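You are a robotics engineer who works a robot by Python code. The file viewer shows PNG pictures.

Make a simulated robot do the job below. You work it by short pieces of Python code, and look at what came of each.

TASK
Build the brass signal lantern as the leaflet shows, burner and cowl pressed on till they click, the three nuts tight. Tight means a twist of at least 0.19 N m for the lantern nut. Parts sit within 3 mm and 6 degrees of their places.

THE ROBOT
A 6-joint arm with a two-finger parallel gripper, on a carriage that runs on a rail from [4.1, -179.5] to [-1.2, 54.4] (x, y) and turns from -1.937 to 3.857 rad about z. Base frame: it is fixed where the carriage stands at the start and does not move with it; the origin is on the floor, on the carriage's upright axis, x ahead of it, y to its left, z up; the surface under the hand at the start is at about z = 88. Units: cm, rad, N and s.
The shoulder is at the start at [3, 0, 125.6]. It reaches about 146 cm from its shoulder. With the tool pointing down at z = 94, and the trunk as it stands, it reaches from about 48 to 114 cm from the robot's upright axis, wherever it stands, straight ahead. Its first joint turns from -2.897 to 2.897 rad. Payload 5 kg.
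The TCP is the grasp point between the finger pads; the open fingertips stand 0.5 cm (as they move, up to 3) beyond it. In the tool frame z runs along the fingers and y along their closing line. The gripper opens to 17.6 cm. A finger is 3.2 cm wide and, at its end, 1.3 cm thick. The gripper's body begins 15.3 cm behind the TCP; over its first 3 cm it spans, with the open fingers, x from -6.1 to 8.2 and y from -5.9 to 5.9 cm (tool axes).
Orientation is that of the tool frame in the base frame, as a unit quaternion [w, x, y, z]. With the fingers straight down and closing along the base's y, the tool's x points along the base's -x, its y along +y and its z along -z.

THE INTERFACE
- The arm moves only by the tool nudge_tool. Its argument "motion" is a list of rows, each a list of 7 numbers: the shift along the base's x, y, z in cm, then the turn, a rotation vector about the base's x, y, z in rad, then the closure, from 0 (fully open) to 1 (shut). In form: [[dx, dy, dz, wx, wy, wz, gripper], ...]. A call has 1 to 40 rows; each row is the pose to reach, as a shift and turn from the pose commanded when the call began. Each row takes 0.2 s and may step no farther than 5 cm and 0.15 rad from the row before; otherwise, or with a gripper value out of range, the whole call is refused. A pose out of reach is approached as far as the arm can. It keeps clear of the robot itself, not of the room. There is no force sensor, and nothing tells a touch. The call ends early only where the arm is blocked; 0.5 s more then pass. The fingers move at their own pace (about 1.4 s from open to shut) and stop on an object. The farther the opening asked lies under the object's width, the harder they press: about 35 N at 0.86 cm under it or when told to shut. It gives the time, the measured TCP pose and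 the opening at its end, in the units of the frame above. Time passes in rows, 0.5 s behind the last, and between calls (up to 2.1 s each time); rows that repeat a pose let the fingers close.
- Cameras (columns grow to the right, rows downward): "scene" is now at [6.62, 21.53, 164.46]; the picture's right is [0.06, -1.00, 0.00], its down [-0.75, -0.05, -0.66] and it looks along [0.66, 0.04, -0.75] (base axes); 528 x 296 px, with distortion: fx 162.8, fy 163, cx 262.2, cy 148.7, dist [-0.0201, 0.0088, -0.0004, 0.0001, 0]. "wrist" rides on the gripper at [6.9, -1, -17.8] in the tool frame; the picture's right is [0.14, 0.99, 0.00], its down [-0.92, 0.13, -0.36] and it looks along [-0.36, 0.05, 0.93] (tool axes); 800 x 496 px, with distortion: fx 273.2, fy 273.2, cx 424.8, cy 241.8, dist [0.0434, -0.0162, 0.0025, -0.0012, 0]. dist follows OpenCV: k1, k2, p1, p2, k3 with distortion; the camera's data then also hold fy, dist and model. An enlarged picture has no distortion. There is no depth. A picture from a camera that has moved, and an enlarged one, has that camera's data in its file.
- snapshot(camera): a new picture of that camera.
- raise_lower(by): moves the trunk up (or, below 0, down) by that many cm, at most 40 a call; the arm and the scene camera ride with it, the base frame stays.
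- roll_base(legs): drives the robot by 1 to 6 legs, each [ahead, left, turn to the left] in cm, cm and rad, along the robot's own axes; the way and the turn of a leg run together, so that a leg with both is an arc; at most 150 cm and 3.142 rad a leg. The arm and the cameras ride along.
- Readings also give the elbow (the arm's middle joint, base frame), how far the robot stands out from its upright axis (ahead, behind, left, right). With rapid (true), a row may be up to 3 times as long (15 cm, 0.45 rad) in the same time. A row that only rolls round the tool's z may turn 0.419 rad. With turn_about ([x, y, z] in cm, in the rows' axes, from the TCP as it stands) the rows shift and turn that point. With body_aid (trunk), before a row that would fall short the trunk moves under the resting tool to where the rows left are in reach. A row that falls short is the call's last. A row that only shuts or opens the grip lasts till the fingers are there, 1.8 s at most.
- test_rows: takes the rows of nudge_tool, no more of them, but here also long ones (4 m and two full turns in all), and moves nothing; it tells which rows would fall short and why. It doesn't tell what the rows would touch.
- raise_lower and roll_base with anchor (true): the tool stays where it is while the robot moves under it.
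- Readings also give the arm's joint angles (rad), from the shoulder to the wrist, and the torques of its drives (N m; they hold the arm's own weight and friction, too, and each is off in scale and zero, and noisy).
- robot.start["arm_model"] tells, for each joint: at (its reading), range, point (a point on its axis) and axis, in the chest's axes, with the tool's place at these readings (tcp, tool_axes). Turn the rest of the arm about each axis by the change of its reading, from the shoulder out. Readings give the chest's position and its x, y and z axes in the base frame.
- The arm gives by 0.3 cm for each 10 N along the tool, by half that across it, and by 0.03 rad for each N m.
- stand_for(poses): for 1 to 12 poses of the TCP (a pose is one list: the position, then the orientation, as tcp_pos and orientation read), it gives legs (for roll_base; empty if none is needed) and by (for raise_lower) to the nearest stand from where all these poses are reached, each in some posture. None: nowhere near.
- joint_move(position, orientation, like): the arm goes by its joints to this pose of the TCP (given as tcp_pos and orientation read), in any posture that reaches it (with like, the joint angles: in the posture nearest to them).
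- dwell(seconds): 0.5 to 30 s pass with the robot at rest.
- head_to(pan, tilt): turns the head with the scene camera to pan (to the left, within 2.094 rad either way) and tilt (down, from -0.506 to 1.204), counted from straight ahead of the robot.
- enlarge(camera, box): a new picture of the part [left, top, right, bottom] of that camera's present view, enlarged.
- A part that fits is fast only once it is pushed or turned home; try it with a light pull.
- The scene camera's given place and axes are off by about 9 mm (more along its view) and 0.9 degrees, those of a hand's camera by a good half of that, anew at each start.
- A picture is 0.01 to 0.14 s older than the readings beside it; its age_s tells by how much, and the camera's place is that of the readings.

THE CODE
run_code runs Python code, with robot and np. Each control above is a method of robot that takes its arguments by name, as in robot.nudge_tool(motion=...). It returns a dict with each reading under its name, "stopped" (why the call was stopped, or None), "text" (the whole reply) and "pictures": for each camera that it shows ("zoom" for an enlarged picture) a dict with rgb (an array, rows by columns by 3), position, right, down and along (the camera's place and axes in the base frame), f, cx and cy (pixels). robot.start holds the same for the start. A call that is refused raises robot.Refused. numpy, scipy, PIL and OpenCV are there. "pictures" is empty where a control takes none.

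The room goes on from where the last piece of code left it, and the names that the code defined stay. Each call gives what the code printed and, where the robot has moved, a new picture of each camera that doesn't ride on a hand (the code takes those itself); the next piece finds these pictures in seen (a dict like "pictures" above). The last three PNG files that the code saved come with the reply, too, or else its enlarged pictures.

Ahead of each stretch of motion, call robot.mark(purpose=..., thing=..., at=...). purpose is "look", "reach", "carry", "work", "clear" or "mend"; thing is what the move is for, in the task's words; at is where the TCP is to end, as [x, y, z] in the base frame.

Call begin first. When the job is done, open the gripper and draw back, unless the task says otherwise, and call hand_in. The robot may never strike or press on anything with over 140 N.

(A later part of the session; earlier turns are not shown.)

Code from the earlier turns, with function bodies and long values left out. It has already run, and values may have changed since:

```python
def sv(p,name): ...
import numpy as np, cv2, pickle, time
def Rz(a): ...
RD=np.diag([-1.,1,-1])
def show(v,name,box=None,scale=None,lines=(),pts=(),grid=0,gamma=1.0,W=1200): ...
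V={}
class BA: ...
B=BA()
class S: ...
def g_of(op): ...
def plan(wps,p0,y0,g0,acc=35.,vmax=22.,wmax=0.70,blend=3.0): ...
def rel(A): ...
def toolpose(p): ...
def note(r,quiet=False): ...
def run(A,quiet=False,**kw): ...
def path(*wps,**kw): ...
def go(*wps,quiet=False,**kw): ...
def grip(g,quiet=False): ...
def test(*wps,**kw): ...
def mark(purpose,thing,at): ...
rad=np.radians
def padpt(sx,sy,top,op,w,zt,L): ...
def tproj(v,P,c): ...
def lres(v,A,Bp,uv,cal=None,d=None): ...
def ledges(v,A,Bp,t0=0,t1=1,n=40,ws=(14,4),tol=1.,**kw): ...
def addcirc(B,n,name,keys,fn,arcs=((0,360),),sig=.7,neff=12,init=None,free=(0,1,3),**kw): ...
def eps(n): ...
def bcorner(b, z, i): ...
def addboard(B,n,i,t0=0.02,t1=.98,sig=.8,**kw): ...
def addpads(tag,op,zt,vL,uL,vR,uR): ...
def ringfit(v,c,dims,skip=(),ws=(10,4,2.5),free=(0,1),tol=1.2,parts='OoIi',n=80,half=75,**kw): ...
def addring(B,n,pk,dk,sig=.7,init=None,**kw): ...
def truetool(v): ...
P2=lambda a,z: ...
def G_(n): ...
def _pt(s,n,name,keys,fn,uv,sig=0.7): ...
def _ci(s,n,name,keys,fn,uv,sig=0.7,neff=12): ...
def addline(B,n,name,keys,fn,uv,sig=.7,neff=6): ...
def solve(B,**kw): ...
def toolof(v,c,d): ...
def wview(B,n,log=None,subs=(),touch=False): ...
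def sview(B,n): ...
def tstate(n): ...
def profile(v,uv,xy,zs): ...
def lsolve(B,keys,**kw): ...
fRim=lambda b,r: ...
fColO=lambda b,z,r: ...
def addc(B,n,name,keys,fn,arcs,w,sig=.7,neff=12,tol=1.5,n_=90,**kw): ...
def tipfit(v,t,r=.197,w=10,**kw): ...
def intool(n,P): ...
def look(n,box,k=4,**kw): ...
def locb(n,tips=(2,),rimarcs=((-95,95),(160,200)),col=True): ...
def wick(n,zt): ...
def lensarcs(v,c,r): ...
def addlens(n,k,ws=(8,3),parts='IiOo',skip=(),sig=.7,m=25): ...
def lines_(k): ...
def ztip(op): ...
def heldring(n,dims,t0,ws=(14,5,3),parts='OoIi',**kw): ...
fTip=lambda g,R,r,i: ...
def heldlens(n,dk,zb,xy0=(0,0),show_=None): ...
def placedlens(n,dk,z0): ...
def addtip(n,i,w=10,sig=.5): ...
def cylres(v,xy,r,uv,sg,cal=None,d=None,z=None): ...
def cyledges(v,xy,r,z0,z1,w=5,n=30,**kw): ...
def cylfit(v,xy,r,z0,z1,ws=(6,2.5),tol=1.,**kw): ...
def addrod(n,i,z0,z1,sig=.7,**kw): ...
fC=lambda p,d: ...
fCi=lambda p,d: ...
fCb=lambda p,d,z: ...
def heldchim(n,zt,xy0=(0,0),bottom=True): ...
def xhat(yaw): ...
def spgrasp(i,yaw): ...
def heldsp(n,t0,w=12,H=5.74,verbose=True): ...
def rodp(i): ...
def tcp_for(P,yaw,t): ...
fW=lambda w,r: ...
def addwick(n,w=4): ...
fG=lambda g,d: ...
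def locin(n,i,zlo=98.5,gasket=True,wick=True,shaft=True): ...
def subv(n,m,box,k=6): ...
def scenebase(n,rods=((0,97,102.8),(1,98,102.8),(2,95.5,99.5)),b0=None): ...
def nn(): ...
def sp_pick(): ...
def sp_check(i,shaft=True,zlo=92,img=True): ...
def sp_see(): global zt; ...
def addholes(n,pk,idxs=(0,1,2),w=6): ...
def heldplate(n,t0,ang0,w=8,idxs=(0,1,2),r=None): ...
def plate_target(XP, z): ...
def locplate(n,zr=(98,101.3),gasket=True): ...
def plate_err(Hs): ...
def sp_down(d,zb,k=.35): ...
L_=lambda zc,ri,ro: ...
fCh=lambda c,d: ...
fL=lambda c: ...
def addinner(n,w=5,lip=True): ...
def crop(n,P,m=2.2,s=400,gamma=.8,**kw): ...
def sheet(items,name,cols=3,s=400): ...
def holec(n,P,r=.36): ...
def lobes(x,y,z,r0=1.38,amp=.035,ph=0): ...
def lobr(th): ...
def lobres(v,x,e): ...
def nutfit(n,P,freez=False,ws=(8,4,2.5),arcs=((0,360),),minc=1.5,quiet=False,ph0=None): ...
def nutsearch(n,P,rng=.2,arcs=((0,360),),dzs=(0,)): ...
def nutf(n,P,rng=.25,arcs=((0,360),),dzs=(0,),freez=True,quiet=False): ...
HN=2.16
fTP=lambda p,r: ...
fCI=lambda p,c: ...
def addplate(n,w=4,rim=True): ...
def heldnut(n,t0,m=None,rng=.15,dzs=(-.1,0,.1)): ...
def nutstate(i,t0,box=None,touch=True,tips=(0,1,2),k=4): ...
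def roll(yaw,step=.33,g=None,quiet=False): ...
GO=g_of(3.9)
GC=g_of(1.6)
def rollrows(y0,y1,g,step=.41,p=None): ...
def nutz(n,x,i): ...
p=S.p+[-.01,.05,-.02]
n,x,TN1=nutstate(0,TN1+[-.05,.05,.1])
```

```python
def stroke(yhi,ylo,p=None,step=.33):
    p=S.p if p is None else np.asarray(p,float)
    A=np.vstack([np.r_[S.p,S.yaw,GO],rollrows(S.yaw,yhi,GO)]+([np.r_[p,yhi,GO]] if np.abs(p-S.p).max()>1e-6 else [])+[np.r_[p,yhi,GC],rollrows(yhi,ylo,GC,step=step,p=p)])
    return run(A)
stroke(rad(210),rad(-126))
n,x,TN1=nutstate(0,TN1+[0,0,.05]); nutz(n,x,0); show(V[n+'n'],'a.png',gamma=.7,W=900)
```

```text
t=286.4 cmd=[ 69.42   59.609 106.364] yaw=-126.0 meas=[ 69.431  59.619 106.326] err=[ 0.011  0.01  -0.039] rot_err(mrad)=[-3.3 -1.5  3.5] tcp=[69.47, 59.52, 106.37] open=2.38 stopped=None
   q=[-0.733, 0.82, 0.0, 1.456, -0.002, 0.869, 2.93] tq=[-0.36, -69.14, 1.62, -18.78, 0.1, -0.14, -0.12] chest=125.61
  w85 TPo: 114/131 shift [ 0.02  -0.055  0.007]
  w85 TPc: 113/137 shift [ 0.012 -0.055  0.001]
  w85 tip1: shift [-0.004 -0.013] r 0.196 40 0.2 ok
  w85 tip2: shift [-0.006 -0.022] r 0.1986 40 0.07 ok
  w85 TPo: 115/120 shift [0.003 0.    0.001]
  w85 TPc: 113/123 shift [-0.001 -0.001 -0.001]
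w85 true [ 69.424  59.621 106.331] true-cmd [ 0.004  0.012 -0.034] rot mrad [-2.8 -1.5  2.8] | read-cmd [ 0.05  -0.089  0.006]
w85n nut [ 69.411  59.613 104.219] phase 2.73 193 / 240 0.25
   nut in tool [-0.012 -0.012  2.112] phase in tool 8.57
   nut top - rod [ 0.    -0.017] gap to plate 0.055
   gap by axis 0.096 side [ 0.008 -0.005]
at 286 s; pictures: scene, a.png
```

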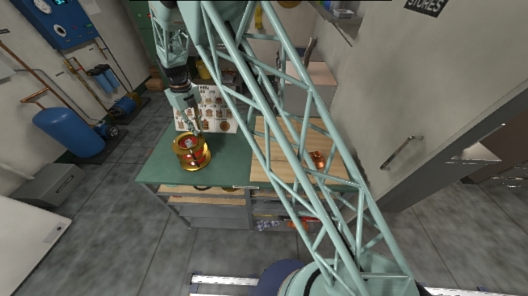

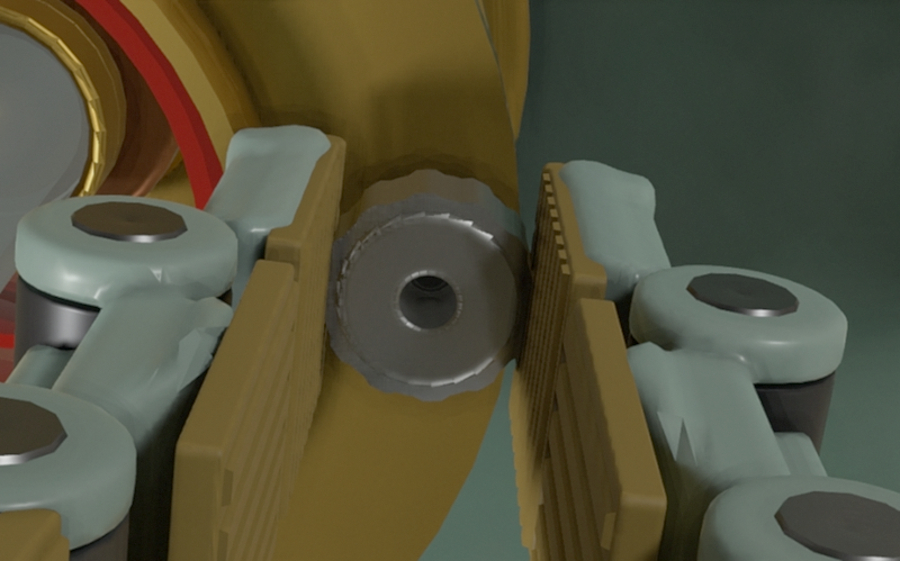

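```python
def rd(): 
    r=S.r; return f"yaw {np.degrees(S.yaw):.0f} q7 {r['joint angles'][6]} lag {(-r['joint angles'][6]-r['joint angles'][0]-S.yaw)*1e3:.0f} tq7 {r['joint torques'][6]} open {r['opening']} tq1 {r['joint torques'][0]} tq2 {r['joint torques'][1]} t {r['clock']}"
stroke(rad(210),rad(110)); print(rd())
while S.yaw>rad(-125) and abs(S.r['joint torques'][6])<.28 and S.r['opening']<2.7:
    roll(max(S.yaw-rad(34),rad(-126)),quiet=True); print(rd())
n,x,TN1=nutstate(0,TN1+[0,0,.05]); nutz(n,x,0); show(V[n+'n'],'a.png',gamma=.7,W=900)
```

```text
t=294.2 cmd=[ 69.42   59.609 106.364] yaw=110.0 meas=[ 69.415  59.432 106.47 ] err=[-0.005 -0.177  0.105] rot_err(mrad)=[1.1 0.8 2.3] tcp=[69.46, 59.5, 106.44] open=2.57 stopped=None
   q=[-0.731, 0.817, 0.0, 1.457, 0.0, 0.866, -1.19] tq=[-0.05, -64.63, 1.82, -16.06, 0.07, 0.1, -0.05] chest=125.62
yaw 110 q7 -1.19 lag 1 tq7 -0.05 open 2.57 tq1 -0.05 tq2 -64.63 t 294.2
yaw 76 q7 -0.592 lag -3 tq7 -0.09 open 2.57 tq1 -0.31 tq2 -64.05 t 295.1
yaw 42 q7 -0.005 lag 3 tq7 -0.02 open 2.57 tq1 1.83 tq2 -64.61 t 295.9
yaw 8 q7 0.59 lag 1 tq7 -0.04 open 2.57 tq1 2.7 tq2 -64.78 t 296.7
yaw -26 q7 1.185 lag 2 tq7 -0.11 open 2.57 tq1 2.09 tq2 -64.4 t 297.6
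yaw -60 q7 1.772 lag 6 tq7 -0.01 open 2.57 tq1 4.47 tq2 -64.66 t 298.4
yaw -94 q7 2.37 lag 2 tq7 -0.06 open 2.57 tq1 2.43 tq2 -65.2 t 299.4
yaw -126 q7 2.927 lag 3 tq7 -0.1 open 2.57 tq1 2.52 tq2 -64.37 t 300.1
  w86 TPo: 115/130 shift [-0.067 -0.016 -0.002]
  w86 TPc: 112/139 shift [-0.067 -0.02  -0.001]
  w86 tip1: shift [ 0.004 -0.013] r 0.196 40 0.2 ok
  w86 tip2: shift [-0.011 -0.013] r 0.1991 40 0.08 ok
  w86 TPo: 118/123 shift [ 0.     0.001 -0.001]
  w86 TPc: 112/118 shift [-0.    -0.    -0.001]
w86 true [ 69.483  59.686 106.465] true-cmd [0.063 0.077 0.101] rot mrad [ 3.9 -1.3 -0.4] | read-cmd [-0.02   0.121  0.106]
w86n nut [ 69.412  59.618 104.131] phase 27.58 204 / 212 0.22
   nut in tool [-0.106 -0.014  2.334] phase in tool 3.6
   nut top - rod [ 0.002 -0.012] gap to plate -0.033
   gap by axis -0.007 side [ 0.007 -0.005]
at 300 s; pictures: scene, a.png
```

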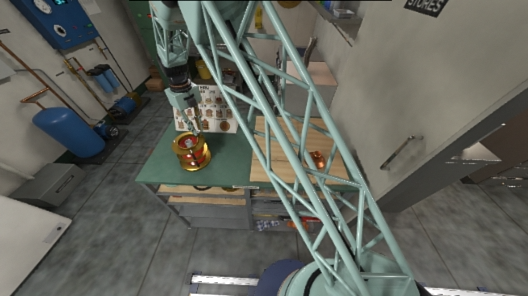

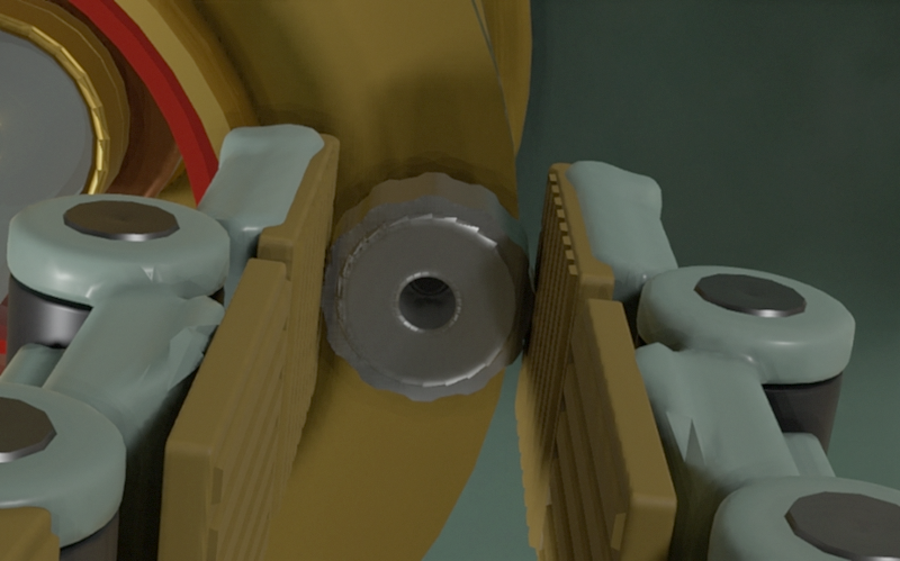

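```python
stroke(rad(210),rad(180)); print(rd())
while S.yaw>rad(-125) and abs(S.r['joint torques'][6]+.04)<.25 and S.r['opening']<2.7:
    roll(max(S.yaw-rad(34),rad(-126)),quiet=True); print(rd())
n,x,TN1=nutstate(0,TN1+[.05,0,-.05]); nutz(n,x,0); show(V[n+'n'],'a.png',gamma=.7,W=900)
```

```text
t=306.4 cmd=[ 69.42   59.609 106.364] yaw=180.0 meas=[ 69.472  59.54  106.35 ] err=[ 0.052 -0.069 -0.014] rot_err(mrad)=[ 2.4  3.2 -1.1] tcp=[69.41, 59.68, 106.41] open=2.39 stopped=None
   q=[-0.73, 0.819, 0.0, 1.456, 0.005, 0.866, -2.414] tq=[0.98, -66.02, 1.51, -16.95, -0.14, 0.26, -0.02] chest=125.61
yaw 180 q7 -2.414 lag 2 tq7 -0.02 open 2.39 tq1 0.98 tq2 -66.02 t 306.4
yaw 146 q7 -1.813 lag -4 tq7 -0.09 open 2.39 tq1 2.03 tq2 -68.91 t 307.4
yaw 112 q7 -1.218 lag -6 tq7 -0.06 open 2.39 tq1 0.34 tq2 -71.32 t 308.8
yaw 78 q7 -0.639 lag 11 tq7 0.19 open 2.44 tq1 -1.41 tq2 -72.0 t 309.6
yaw 44 q7 -0.038 lag 3 tq7 0.14 open 2.6 tq1 -1.79 tq2 -69.25 t 310.3
yaw 10 q7 0.55 lag 6 tq7 0.19 open 2.54 tq1 0.0 tq2 -63.46 t 311.9
yaw -24 q7 1.141 lag 9 tq7 0.39 open 2.47 tq1 0.5 tq2 -66.62 t 312.7
  w87 TPo: 148/169 shift [-0.005  0.012 -0.011]
  w87 TPc: 160/160 shift [ 0.002  0.012 -0.003]
  w87 tip1: shift [ 0.022 -0.002] r 0.197 40 0.09 ok
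  w87 tip2: shift [ 0.001 -0.004] r 0.1981 40 0.08 ok
  w87 TPo: 152/159 shift [-0.002 -0.    -0.002]
  w87 TPc: 160/160 shift [0.002 0.    0.002]
w87 true [ 69.438  59.641 106.392] true-cmd [0.018 0.032 0.028] rot mrad [-4.1 -3.1 12.4] | read-cmd [ 0.06   0.001 -0.004]
w87n nut [ 69.406  59.635 104.131] phase 4.13 212 / 218 0.18
   nut in tool [ 0.037 -0.012  2.261] phase in tool 27.42
   nut top - rod [-0.005  0.005] gap to plate -0.032
   gap by axis -0.049 side [0.001 0.003]
at 313 s; pictures: scene, a.png
```

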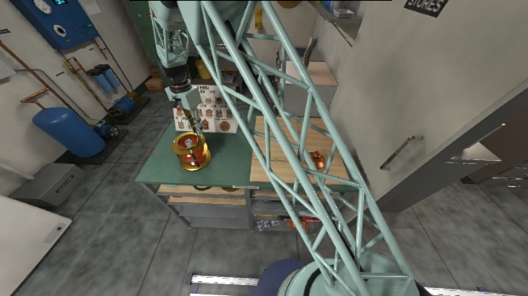

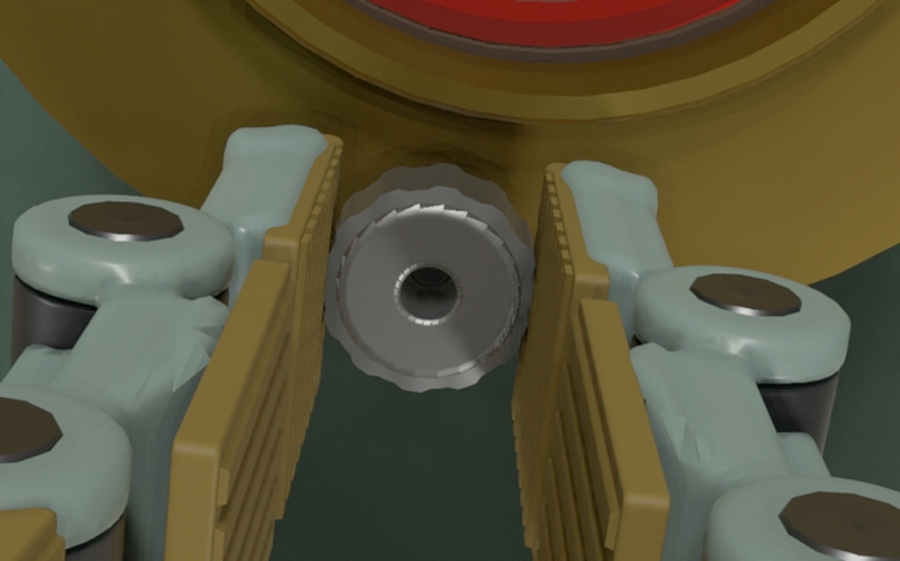

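```python
mark('clear','lantern nut',S.p)
grip(g_of(4.2))
n,x,_=nutstate(0,TN1,touch=False); nutz(n,x,0); NUT={0:x.copy()}
PA=np.array([49.45,-6.18,89.92]); yawA=rad(92); hov=np.r_[PA[:2],PA[2]+.55+2.95]
wp=[dict(p=S.p+[0,0,4.5],b=3,v=14),dict(p=[hov[0]+1.5,hov[1]+7,101],yaw=yawA-.1,b=6),dict(p=hov+[0,0,2.5],yaw=yawA,b=2),dict(p=hov,v=8)]
test(*wp); print(path(*wp)[:8])
```

```text
t=313.5 cmd=[ 69.42   59.609 106.364] yaw=-24.0 meas=[ 69.286  59.554 106.452] err=[-0.134 -0.055  0.087] rot_err(mrad)=[-2.9  0.6  1.9] tcp=[69.48, 59.61, 106.35] open=4.19 stopped=None
   q=[-0.731, 0.819, 0.0, 1.456, -0.002, 0.867, 1.15] tq=[-0.35, -66.63, 1.44, -17.67, 0.29, 0.03, 0.03] chest=125.61
  w88 TPo: 151/167 shift [-0.039 -0.013  0.006]
  w88 TPc: 160/160 shift [-0.034 -0.017  0.007]
  w88 tip1: shift [ 0.018 -0.003] r 0.1971 40 0.1 ok
  w88 tip2: shift [ 0.002 -0.008] r 0.1986 40 0.05 ok
  w88 TPo: 156/160 shift [-0.002  0.001 -0.002]
  w88 TPc: 160/160 shift [ 0.001 -0.002  0.002]
w88 true [ 69.434  59.635 106.387] true-cmd [0.014 0.026 0.022] rot mrad [-3.1 -3.6  2.5] | read-cmd [ 0.06   0.001 -0.014]
w88n nut [ 69.402  59.63  104.133] phase 3.95 229 / 231 0.13
   nut in tool [ 0.037 -0.014  2.254] phase in tool 27.81
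   nut top - rod [-0.008  0.   ] gap to plate -0.031
   gap by axis -0.052 side [-0.001 -0.002]
23 rows: every row is in reach
[[ 69.42   59.609 107.026  -0.419   0.761]
 [ 69.417  59.601 108.887  -0.419   0.761]
 [ 69.122  58.662 110.458  -0.388   0.761]
 [ 68.505  56.697 110.376  -0.324   0.761]
 [ 67.568  53.715 109.875  -0.226   0.761]
 [ 66.325  49.757 109.211  -0.096   0.761]
 [ 65.058  45.727 108.535   0.036   0.761]
 [ 63.792  41.696 107.859   0.168   0.761]]
at 314 s; pictures: scene, 889_zoom.png, 890_zoom.png, 891_zoom.png
```

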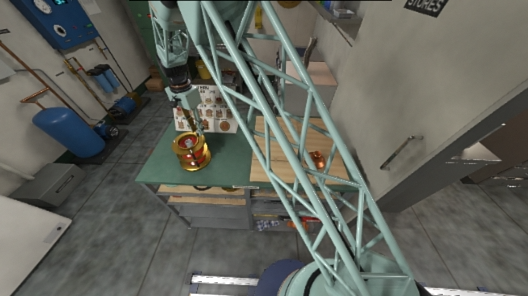

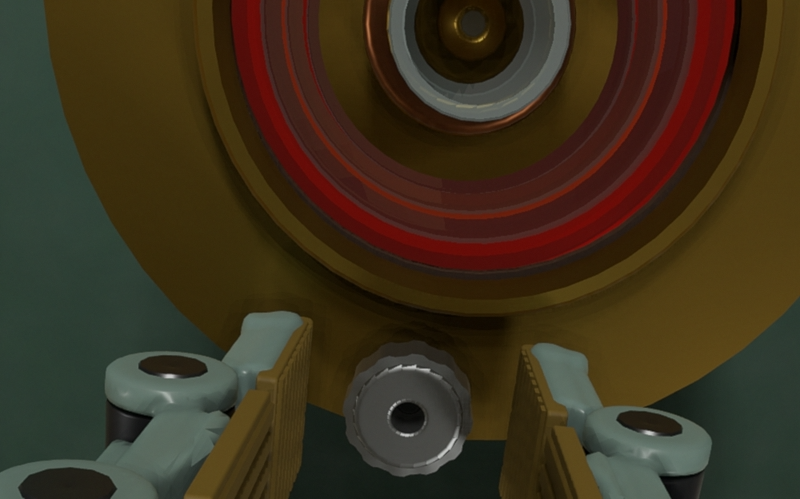

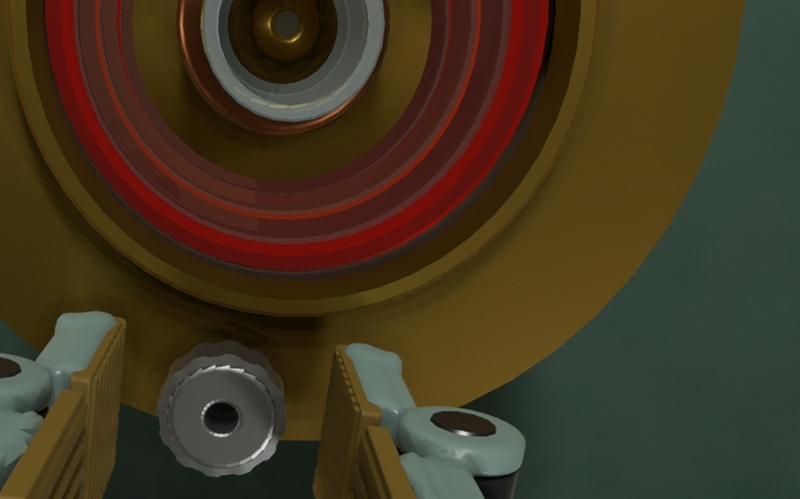

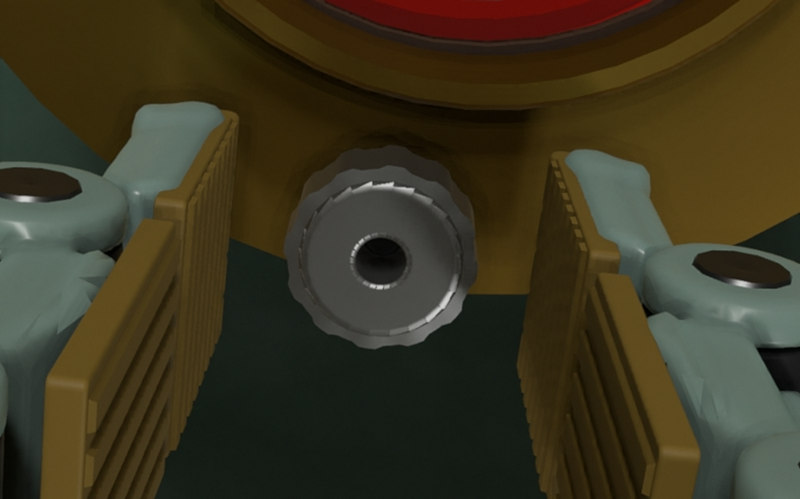

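```python
HN=2.12
mark('reach','lantern nut',[hov[0],hov[1],92.05])
go(*wp); sv(S.w,'w.png')
n=nn(); look(n,[360,190,480,270],k=6); print(n); tstate(n)
x,e=nutf(n,PA,dzs=(0,)); t=intool(n,x); print(t)
x2,e=nutf(n,PA,freez=False); print(intool(n,x2))
show(V[n],'a.png',pts=[e],W=900)
```

```text
t=318.6 cmd=[49.45 -6.18 93.42] yaw=92.0 meas=[49.277 -6.274 93.452] err=[-0.173 -0.094  0.032] rot_err(mrad)=[ 2.  -1.1  0.4] tcp=[49.29, -6.18, 93.33] open=4.19 stopped=None
   q=[0.134, 0.667, 0.0, 2.506, -0.044, -0.033, -1.696] tq=[-0.01, -44.13, 1.63, -1.77, -0.03, -0.16, 0.11] chest=125.61
w89
w89 true [49.313 -6.213 93.386] true-cmd [-0.137 -0.033 -0.034] rot mrad [ 1.8 -1.4  0.9] | read-cmd [-0.16  0.   -0.09]
w89 nut [49.435 -6.164 89.882] phase 13.48 232 / 235 0.14
[-0.039 -0.119  3.505]
w89 nut [49.436 -6.177 89.92 ] phase 13.48 232 / 235 0.21
[-0.026 -0.119  3.467]
at 319 s; pictures: scene, w.png, a.png
```

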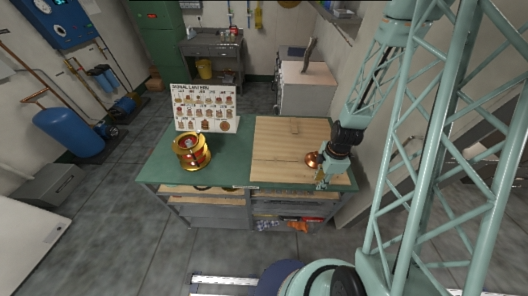

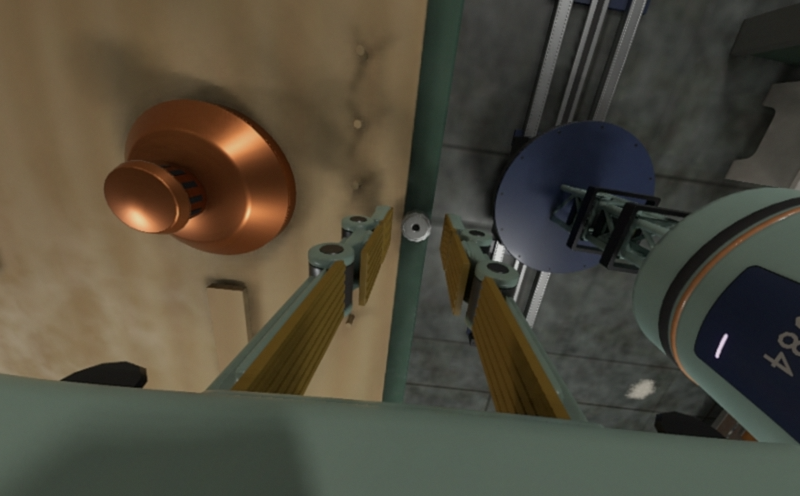

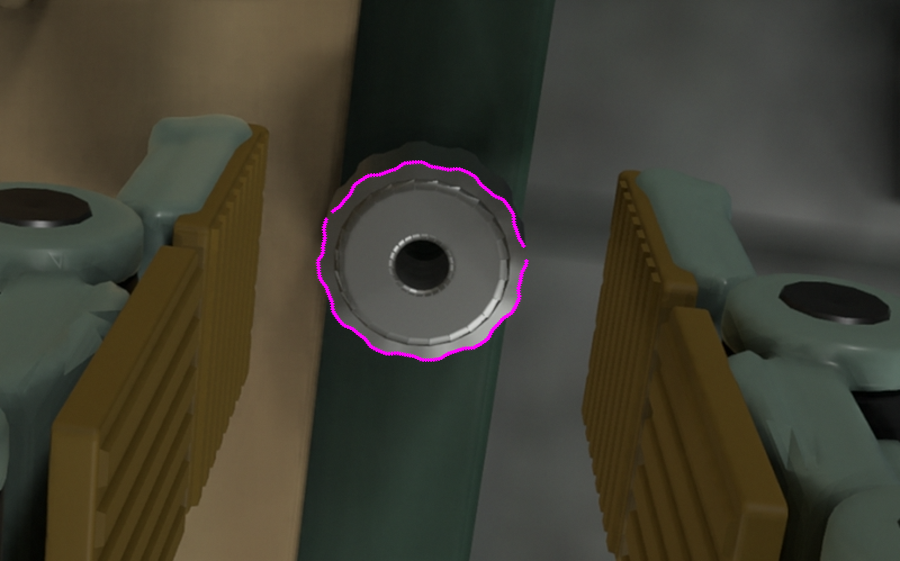

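```python
subv(n,n+'K',[90,85,310,270],k=4)
def picknut(t,P,f=.6):
    R=Rz(S.yaw)@RD; d=R@np.r_[(t[:2]-[-.01,-.013])*f,t[2]-2.13]
    go(dict(p=S.p+d,v=5),quiet=True); grip(GC)
    n=nn(); look(n,[360,190,480,270],k=6); print(n); p,R=tstate(n)
    x,t,e=heldnut(n,np.array([0,0,2.13]),m=n); show(V[n],'a.png',pts=[e],W=900); return n,t
n,TN=picknut(np.array([-.033,-.119,3.49]),PA)
```

```text
t=320.4 cmd=[49.513 -6.164 92.06 ] yaw=92.0 meas=[49.402 -6.285 92.111] err=[-0.111 -0.121  0.051] rot_err(mrad)=[ 3.1 -0.3  2. ] tcp=[49.54, -6.1, 92.07] open=2.43 stopped=None
   q=[0.134, 0.695, 0.0, 2.505, -0.04, -0.058, -1.702] tq=[0.15, -45.26, 2.43, -2.28, 0.21, 0.15, -0.05] chest=125.61
w90
w90 true [49.495 -6.176 92.081] true-cmd [-0.018 -0.012  0.021] rot mrad [ 2.7 -1.2  1.6] | read-cmd [0.027 0.064 0.01 ]
w90 nut [49.507 -6.108 89.908] phase 8.39 193 / 239 0.24
   nut in tool [-0.062 -0.012  2.174] phase in tool 6.3
at 320 s; pictures: scene, a.png
```

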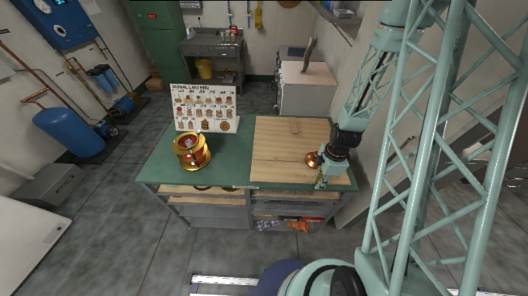

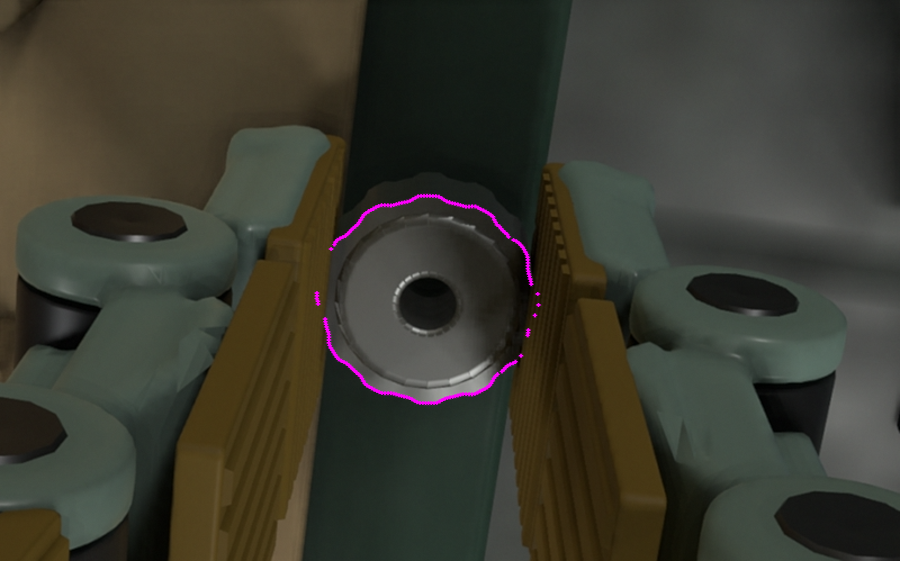

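```python
r2=rodp(2); yaw1=rad(215.5)
tg=tcp_for(r2+[0,0,.45+HN],yaw1,TN); print(tg)
wp=[dict(p=S.p+[0,0,5.5],v=14,b=4),dict(p=[tg[0]-1.3,tg[1]-12,111],yaw=yaw1-.2,b=8),dict(p=tg+[0,0,2.5],yaw=yaw1,b=2),dict(p=tg,v=7)]
test(*wp)
mark('carry','lantern nut',tg-[0,0,1.3])
go(*wp); sv(S.w,'w.png')
n,x,TN1=nutstate(2,TN,touch=False,tips=(1,)); p,R=truetool(V[n]); bot=p+R@(TN1+[0,0,HN]); d=bot-rodp(2); print('nut bottom - rod tip',d)
show(V[n],'a.png',pts=eps(n),gamma=.8)
```

```text
[ 56.659  59.275 107.968]
24 rows: every row is in reach
t=325.6 cmd=[ 56.659  59.275 107.968] yaw=215.5 meas=[ 56.867  59.332 107.916] err=[ 0.208  0.058 -0.052] rot_err(mrad)=[-2.7  2.5 -3.6] tcp=[56.66, 59.44, 107.85] open=2.43 stopped=None
   q=[-0.836, 0.693, 0.0, 1.702, 0.0, 0.749, -2.922] tq=[0.72, -60.53, 2.12, -15.9, 0.25, 0.06, -0.12] chest=125.61
  w91 TPo: 167/187 shift [-0.075 -0.021 -0.014]
  w91 TPc: 156/156 shift [-0.068 -0.023 -0.005]
  w91 tip1: shift [ 0.009 -0.009] r 0.197 40 0.06 ok
  w91 TPo: 172/180 shift [-0.002  0.001 -0.001]
  w91 TPc: 156/156 shift [ 0.001 -0.001  0.002]
w91 true [ 56.787  59.402 107.925] true-cmd [ 0.128  0.127 -0.043] rot mrad [-2.8  1.8 -2.9] | read-cmd [ 0.001  0.165 -0.118]
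w91n nut [ 56.726  59.367 105.745] phase 11.51 179 / 188 0.22
   nut in tool [-0.063 -0.01   2.18 ] phase in tool 6.18
   nut top - rod [0.124 0.119] gap to plate 1.621
nut bottom - rod tip [0.12  0.113 0.401]
at 326 s; pictures: scene, w.png, a.png
```

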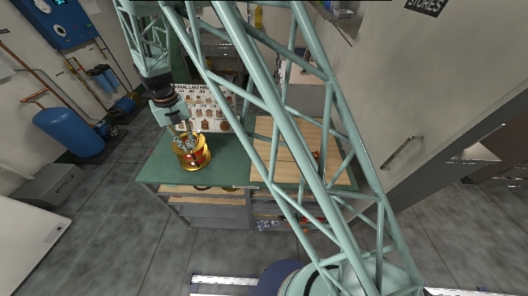

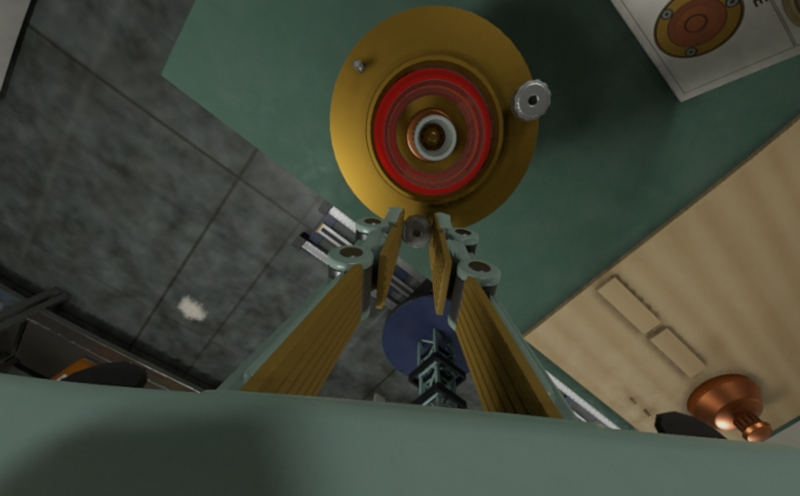

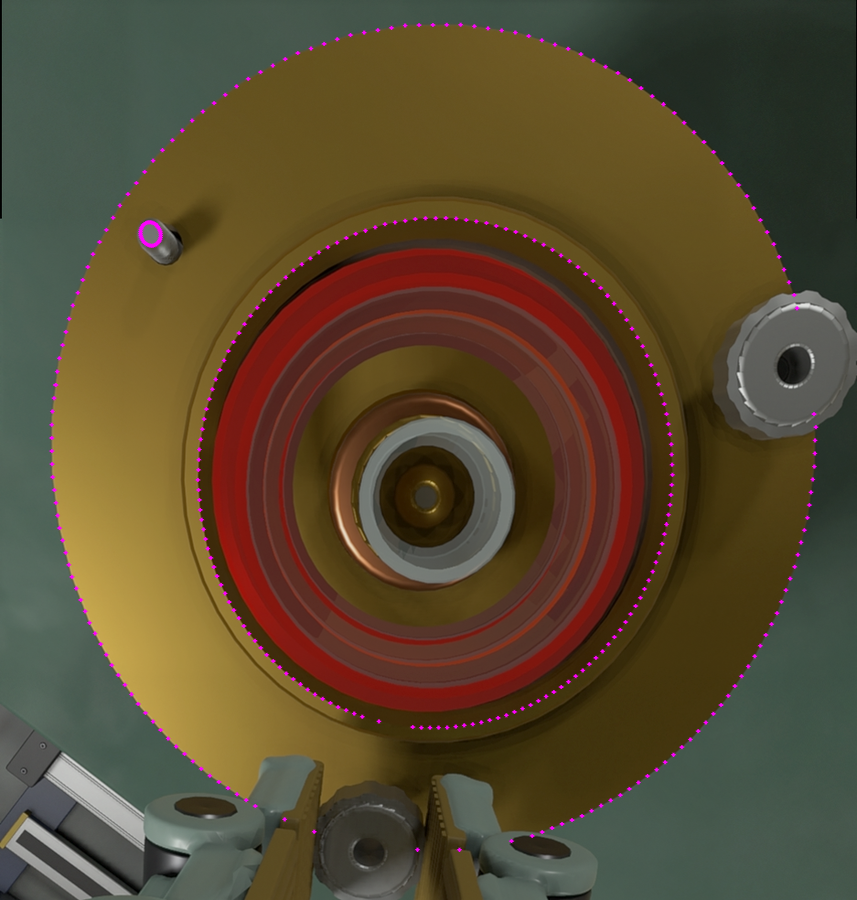

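```python
go(dict(p=S.p-np.r_[d[:2]*.55,.27],v=2))
n,x,TN1=nutstate(2,TN1,touch=False,tips=(1,)); p,R=truetool(V[n]); bot=p+R@(TN1+[0,0,HN]); d=bot-rodp(2); print('nut bottom - rod tip',d)
```

```text
t=326.0 cmd=[ 56.593  59.213 107.698] yaw=215.5 meas=[ 56.49   59.136 107.786] err=[-0.103 -0.077  0.088] rot_err(mrad)=[-1.1  2.  -2.9] tcp=[56.71, 59.29, 107.68] open=2.43 stopped=None
   q=[-0.836, 0.693, 0.0, 1.709, 0.0, 0.744, -2.922] tq=[-0.33, -59.87, 1.69, -15.97, 0.09, -0.14, -0.03] chest=125.61
  w92 TPo: 154/181 shift [-0.02  -0.004 -0.006]
  w92 TPc: 158/158 shift [-0.021 -0.011 -0.001]
  w92 tip1: shift [ 0.005 -0.011] r 0.1969 40 0.07 ok
  w92 TPo: 167/178 shift [ 0.001  0.002 -0.002]
  w92 TPc: 159/159 shift [-0.001 -0.003  0.002]
w92 true [ 56.645  59.251 107.738] true-cmd [0.052 0.038 0.04 ] rot mrad [-1.3  0.3 -3.6] | read-cmd [ 0.117  0.077 -0.018]
w92n nut [ 56.584  59.218 105.546] phase 11.52 177 / 188 0.24
   nut in tool [-0.067 -0.01   2.192] phase in tool 6.23
   nut top - rod [-0.018 -0.031] gap to plate 1.422
nut bottom - rod tip [-0.019 -0.034  0.202]
at 326 s; pictures: scene, 925_zoom.png, 926_zoom.png, 927_zoom.png
```

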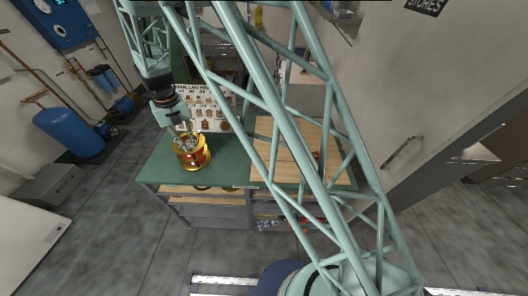

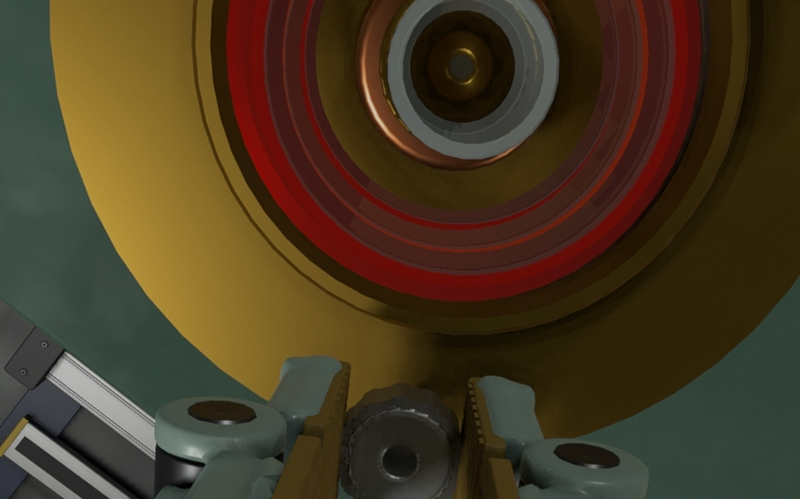

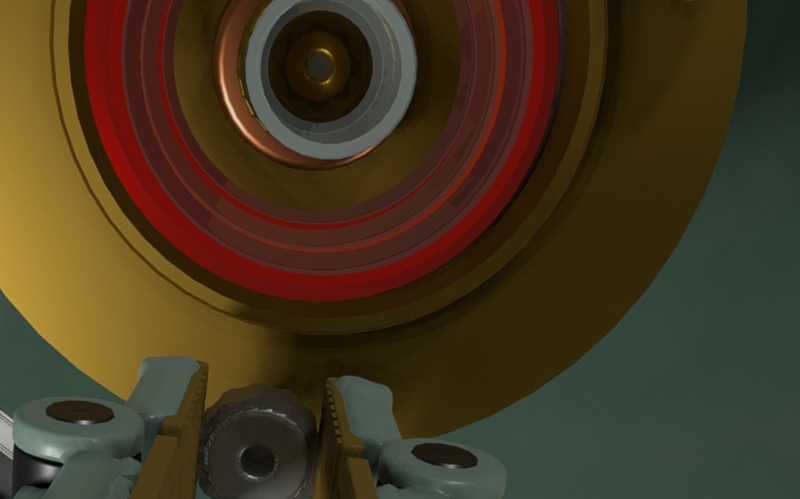

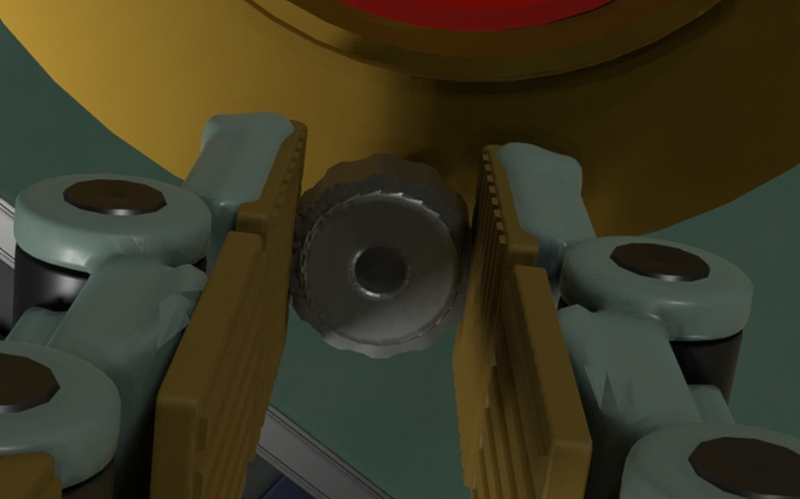

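```python
go(dict(p=np.r_[S.p[:2]+[.012,.02],106.42],v=1.5))
n,x,TN1=nutstate(2,TN1,tips=(1,)); nutz(n,x,2); show(V[n+'n'],'a.png',gamma=.7,W=900)
```

```text
t=327.1 cmd=[ 56.605  59.233 106.42 ] yaw=215.5 meas=[ 56.626  59.319 106.792] err=[0.021 0.086 0.372] rot_err(mrad)=[-1.2  3.2 -3.6] tcp=[56.61, 59.36, 106.58] open=2.37 stopped=None
   q=[-0.836, 0.705, 0.0, 1.712, 0.0, 0.728, -2.922] tq=[0.16, -53.9, 1.79, -13.14, 0.3, 0.18, -0.06] chest=125.62
  w93 TPo: 139/166 shift [-0.037  0.105 -0.012]
  w93 TPc: 154/154 shift [-0.035  0.096 -0.004]
  w93 tip1: shift [ 0.013 -0.009] r 0.197 40 0.06 ok
  w93 TPo: 148/156 shift [-0.001  0.001 -0.001]
  w93 TPc: 155/155 shift [-0.    -0.002  0.002]
w93 true [ 56.662  59.259 106.693] true-cmd [0.056 0.026 0.273] rot mrad [-2.   0.5 -3.4] | read-cmd [0.005 0.127 0.16 ]
w93n nut [ 56.6    59.225 104.461] phase 11.71 177 / 184 0.23
   nut in tool [-0.066 -0.011  2.232] phase in tool 6.4
   nut top - rod [-0.001 -0.024] gap to plate 0.338
   gap by axis 0.381 side [ 0.011 -0.014]
at 327 s; pictures: scene, a.png
```

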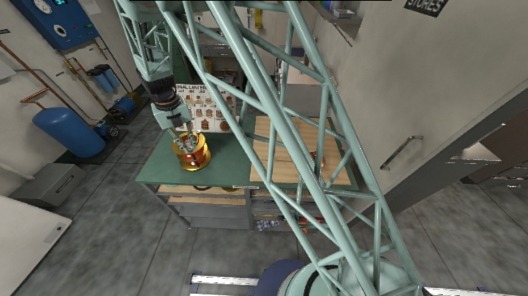

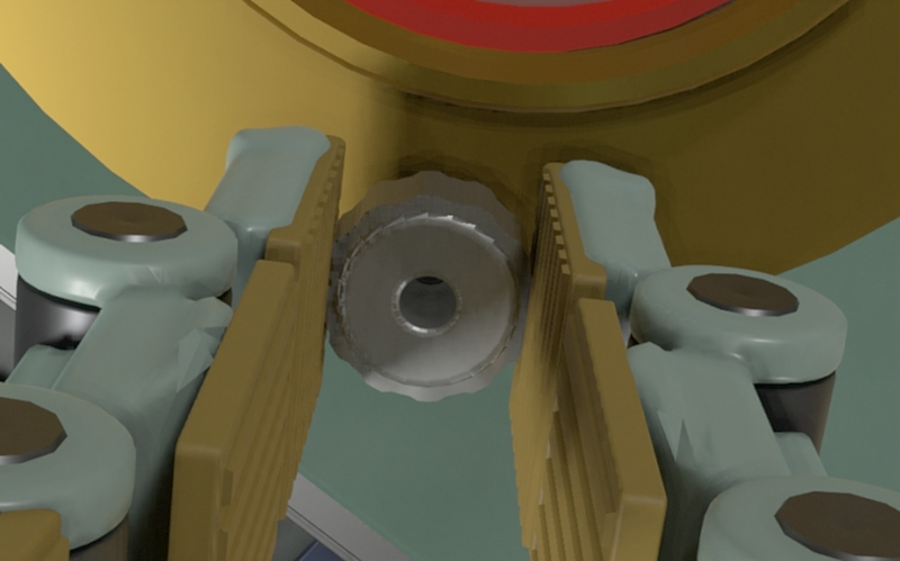

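```python
mark('work','lantern nut',[56.6,59.25,106.37])
roll(rad(-120)); print(rd())
n,x,TN1=nutstate(2,TN1,tips=(1,)); nutz(n,x,2); show(V[n+'n'],'a.png',gamma=.7,W=900)
```

```text
t=331.4 cmd=[ 56.605  59.233 106.42 ] yaw=-120.0 meas=[ 56.527  59.285 106.631] err=[-0.078  0.052  0.211] rot_err(mrad)=[-0.8  2.   1.4] tcp=[56.65, 59.35, 106.64] open=2.37 stopped=None
   q=[-0.836, 0.705, 0.0, 1.714, 0.0, 0.724, 2.929] tq=[-0.22, -56.87, 1.6, -13.93, 0.23, -0.4, -0.07] chest=125.61
yaw -120 q7 2.929 lag 1 tq7 -0.07 open 2.37 tq1 -0.22 tq2 -56.87 t 331.4
  w94 TPo: 159/175 shift [-0.04   0.043  0.011]
  w94 TPc: 154/157 shift [-0.037  0.039  0.01 ]
  w94 tip1: shift [ 0.024 -0.009] r 0.1964 40 0.09 ok
  w94 TPo: 157/163 shift [-0.001  0.002 -0.002]
  w94 TPc: 157/159 shift [ 0.001 -0.001  0.003]
w94 true [ 56.655  59.282 106.605] true-cmd [0.05  0.049 0.185] rot mrad [-2.   0.   3.3] | read-cmd [0.045 0.117 0.22 ]
w94n nut [ 56.614  59.229 104.379] phase 6.93 187 / 203 0.26
   nut in tool [-0.063 -0.012  2.226] phase in tool 6.75
   nut top - rod [ 0.012 -0.02 ] gap to plate 0.255
   gap by axis 0.288 side [ 0.018 -0.009]
at 331 s; pictures: scene, a.png
```

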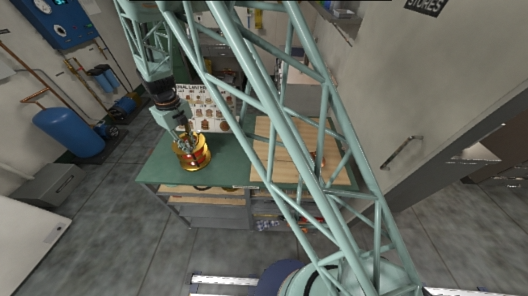

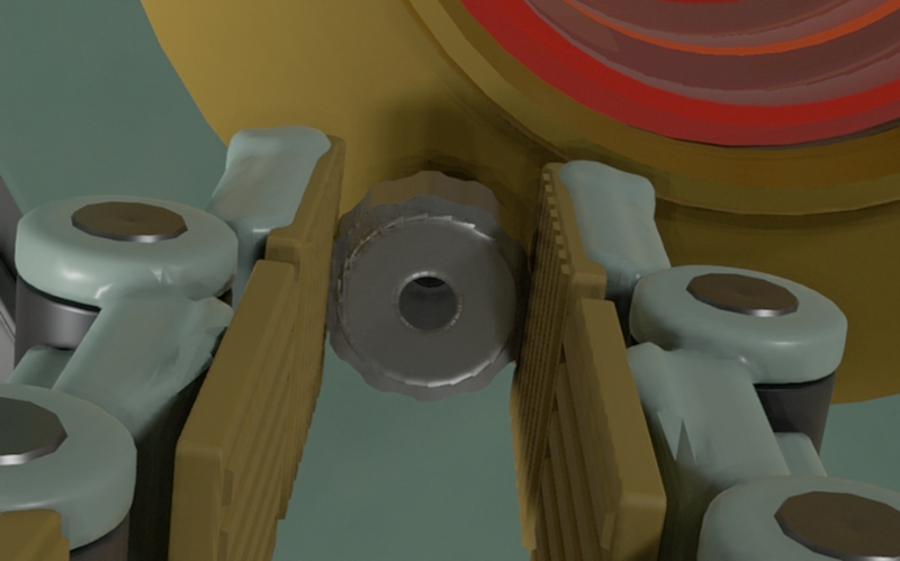

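```python
for k in range(3):
    stroke(rad(195),rad(-120),p=np.r_[56.6,59.24,106.35] if k==0 else None); print(rd())
    if S.r['joint torques'][6]>.15 or S.r['opening']>2.7 or S.r['opening']<2.2: break
n,x,TN1=nutstate(2,np.array([0,-.01,2.15]),tips=(1,)); nutz(n,x,2); show(V[n+'n'],'a.png',gamma=.7,W=900)
```

```text
t=341.7 cmd=[ 56.6   59.24 106.35] yaw=-120.0 meas=[ 56.679  59.158 106.28 ] err=[ 0.079 -0.082 -0.07 ] rot_err(mrad)=[-1.3  0.6  0.8] tcp=[56.58, 59.34, 106.28] open=2.37 stopped=None
   q=[-0.836, 0.707, 0.0, 1.717, -0.002, 0.719, 2.932] tq=[-0.54, -64.24, 2.05, -17.17, 0.14, -0.19, -0.01] chest=125.61
yaw -120 q7 2.932 lag -2 tq7 -0.01 open 2.37 tq1 -0.54 tq2 -64.24 t 341.7
t=351.5 cmd=[ 56.6   59.24 106.35] yaw=-120.0 meas=[ 56.599  59.105 106.411] err=[-0.001 -0.135  0.061] rot_err(mrad)=[-5.8  1.2 -2. ] tcp=[56.58, 59.28, 106.37] open=2.37 stopped=None
   q=[-0.838, 0.705, 0.0, 1.714, -0.003, 0.724, 2.937] tq=[-1.85, -62.41, 2.56, -16.46, 0.82, -0.85, -0.11] chest=125.61
yaw -120 q7 2.937 lag -5 tq7 -0.11 open 2.37 tq1 -1.85 tq2 -62.41 t 351.5
t=361.0 cmd=[ 56.6   59.24 106.35] yaw=-120.0 meas=[ 56.488  59.097 106.355] err=[-0.112 -0.143  0.005] rot_err(mrad)=[-2.7  2.9 -0.7] tcp=[56.68, 59.23, 106.25] open=2.37 stopped=None
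   q=[-0.836, 0.707, 0.0, 1.716, 0.0, 0.723, 2.93] tq=[-1.07, -61.84, 1.19, -16.42, 0.29, -0.05, -0.09] chest=125.61
yaw -120 q7 2.93 lag 0 tq7 -0.09 open 2.37 tq1 -1.07 tq2 -61.84 t 361.0
  w95 TPo: 160/179 shift [-0.038 -0.043 -0.03 ]
  w95 TPc: 154/156 shift [-0.036 -0.047 -0.015]
  w95 tip1: shift [ 0.017 -0.003] r 0.1968 40 0.07 ok
  w95 TPo: 160/163 shift [ 0.     0.002 -0.003]
  w95 TPc: 157/159 shift [ 0.    -0.002  0.002]
w95 true [ 56.636  59.228 106.363] true-cmd [ 0.036 -0.012  0.013] rot mrad [-2.3  1.8  1.2] | read-cmd [ 0.08 -0.01 -0.1 ]
w95n nut [ 56.621  59.227 104.108] phase 22.06 186 / 238 0.21
   nut in tool [-0.002 -0.012  2.255] phase in tool 21.99
   nut top - rod [ 0.019 -0.022] gap to plate -0.015
   gap by axis 0.014 side [ 0.024 -0.012]
at 361 s; pictures: scene, a.png
```

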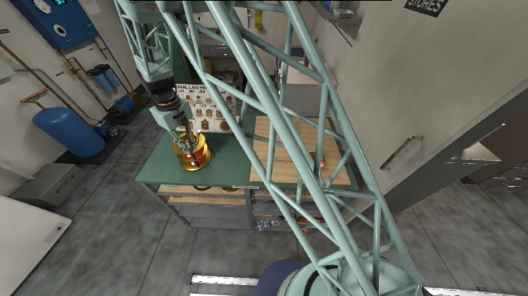

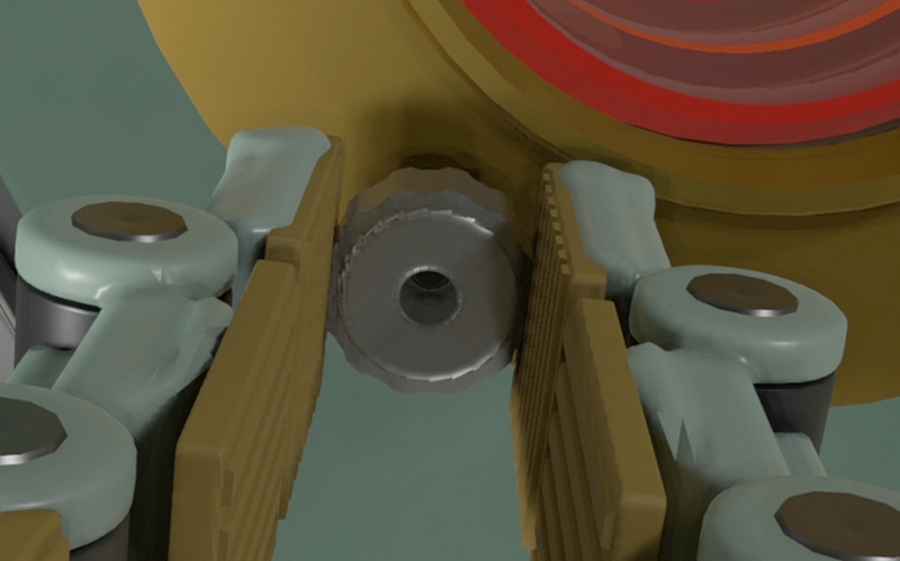

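```python
stroke(rad(195),rad(50)); print(rd())
hi=0
while S.yaw>rad(-119):
    roll(max(S.yaw-rad(22),rad(-120)),quiet=True); print(rd())
    if S.r['joint torques'][6]>.15 or S.r['opening']>2.42: break
n,x,TN1=nutstate(2,TN1,tips=(1,)); nutz(n,x,2); show(V[n+'n'],'a.png',gamma=.7,W=900)
```

```text
t=368.9 cmd=[ 56.6   59.24 106.35] yaw=50.0 meas=[ 56.647  59.11  106.442] err=[ 0.047 -0.13   0.092] rot_err(mrad)=[-3.2  2.5 -0.5] tcp=[56.67, 59.13, 106.35] open=2.37 stopped=None
   q=[-0.836, 0.707, 0.0, 1.714, 0.0, 0.726, -0.035] tq=[-0.24, -59.93, 2.08, -15.6, 0.15, -0.07, -0.04] chest=125.61
yaw 50 q7 -0.035 lag -2 tq7 -0.04 open 2.37 tq1 -0.24 tq2 -59.93 t 368.9
yaw 28 q7 0.346 lag 1 tq7 -0.04 open 2.37 tq1 -0.04 tq2 -57.75 t 369.7
yaw 6 q7 0.719 lag 10 tq7 0.2 open 2.37 tq1 0.94 tq2 -58.01 t 370.4
  w96 TPo: 76/96 shift [ 0.02  -0.118 -0.035]
  w96 TPc: 89/110 shift [ 0.007 -0.113 -0.019]
  w96 tip1: shift [0.047 0.011] r 0.1966 34 0.12 ok
  w96 TPo: 82/86 shift [ 0.009  0.007 -0.007]
  w96 TPc: 92/95 shift [-0.002 -0.    -0.002]
w96 true [ 56.584  59.246 106.439] true-cmd [-0.016  0.006  0.089] rot mrad [-1.9  2.3 12.6] | read-cmd [ 0.06 -0.1  -0.02]
w96n nut [ 56.617  59.234 104.121] phase 15.43 200 / 240 0.2
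   nut in tool [-0.037 -0.012  2.318] phase in tool 8.71
   nut top - rod [ 0.015 -0.015] gap to plate -0.003
   gap by axis 0.034 side [ 0.003 -0.017]
at 370 s; pictures: scene, a.png
```

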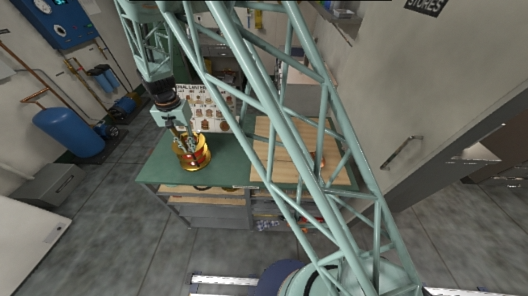

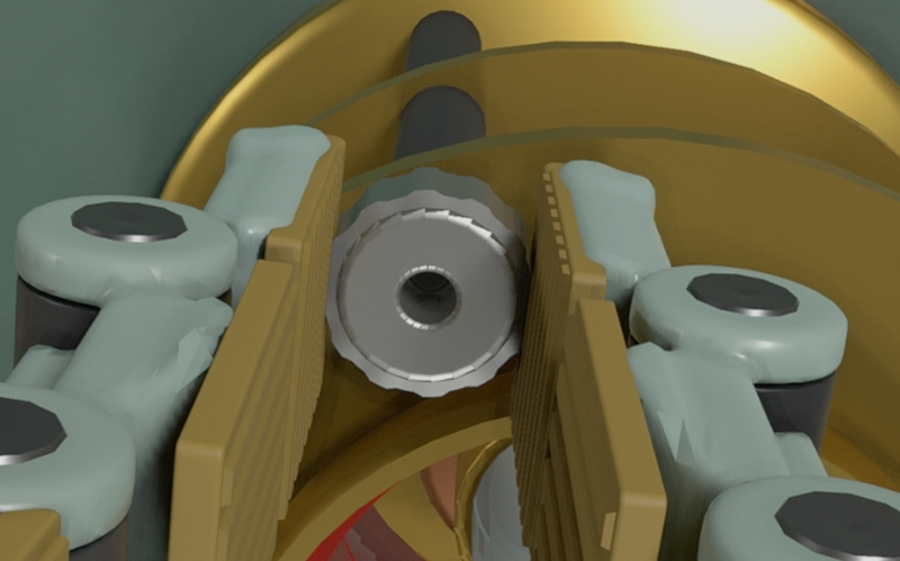

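```python
roll(S.yaw-rad(16),step=.15,quiet=True); print(rd())
n,x,TN1=nutstate(2,TN1,tips=(1,)); show(V[n+'n'],'a.png',gamma=.7,W=900)
```

```text
yaw -10 q7 1.0 lag 9 tq7 0.32 open 2.54 tq1 0.02 tq2 -58.36 t 371.2
  w97 TPo: 84/96 shift [-0.056 -0.103 -0.042]
  w97 TPc: 110/125 shift [-0.063 -0.108 -0.026]
  w97 tip1: shift [0.04  0.007] r 0.1959 38 0.09 ok
  w97 TPo: 89/93 shift [ 0.004  0.003 -0.003]
  w97 TPc: 110/114 shift [-0.002 -0.001 -0.001]
w97 true [ 56.589  59.255 106.41 ] true-cmd [-0.011  0.015  0.06 ] rot mrad [-0.3  1.3 12.3] | read-cmd [ 0.06 -0.09 -0.04]
w97n nut [ 56.623  59.237 104.104] phase 5.81 200 / 215 0.2
   nut in tool [-0.039 -0.011  2.306] phase in tool 15.1
   nut top - rod [ 0.021 -0.012] gap to plate -0.019
at 371 s; pictures: scene, a.png
```

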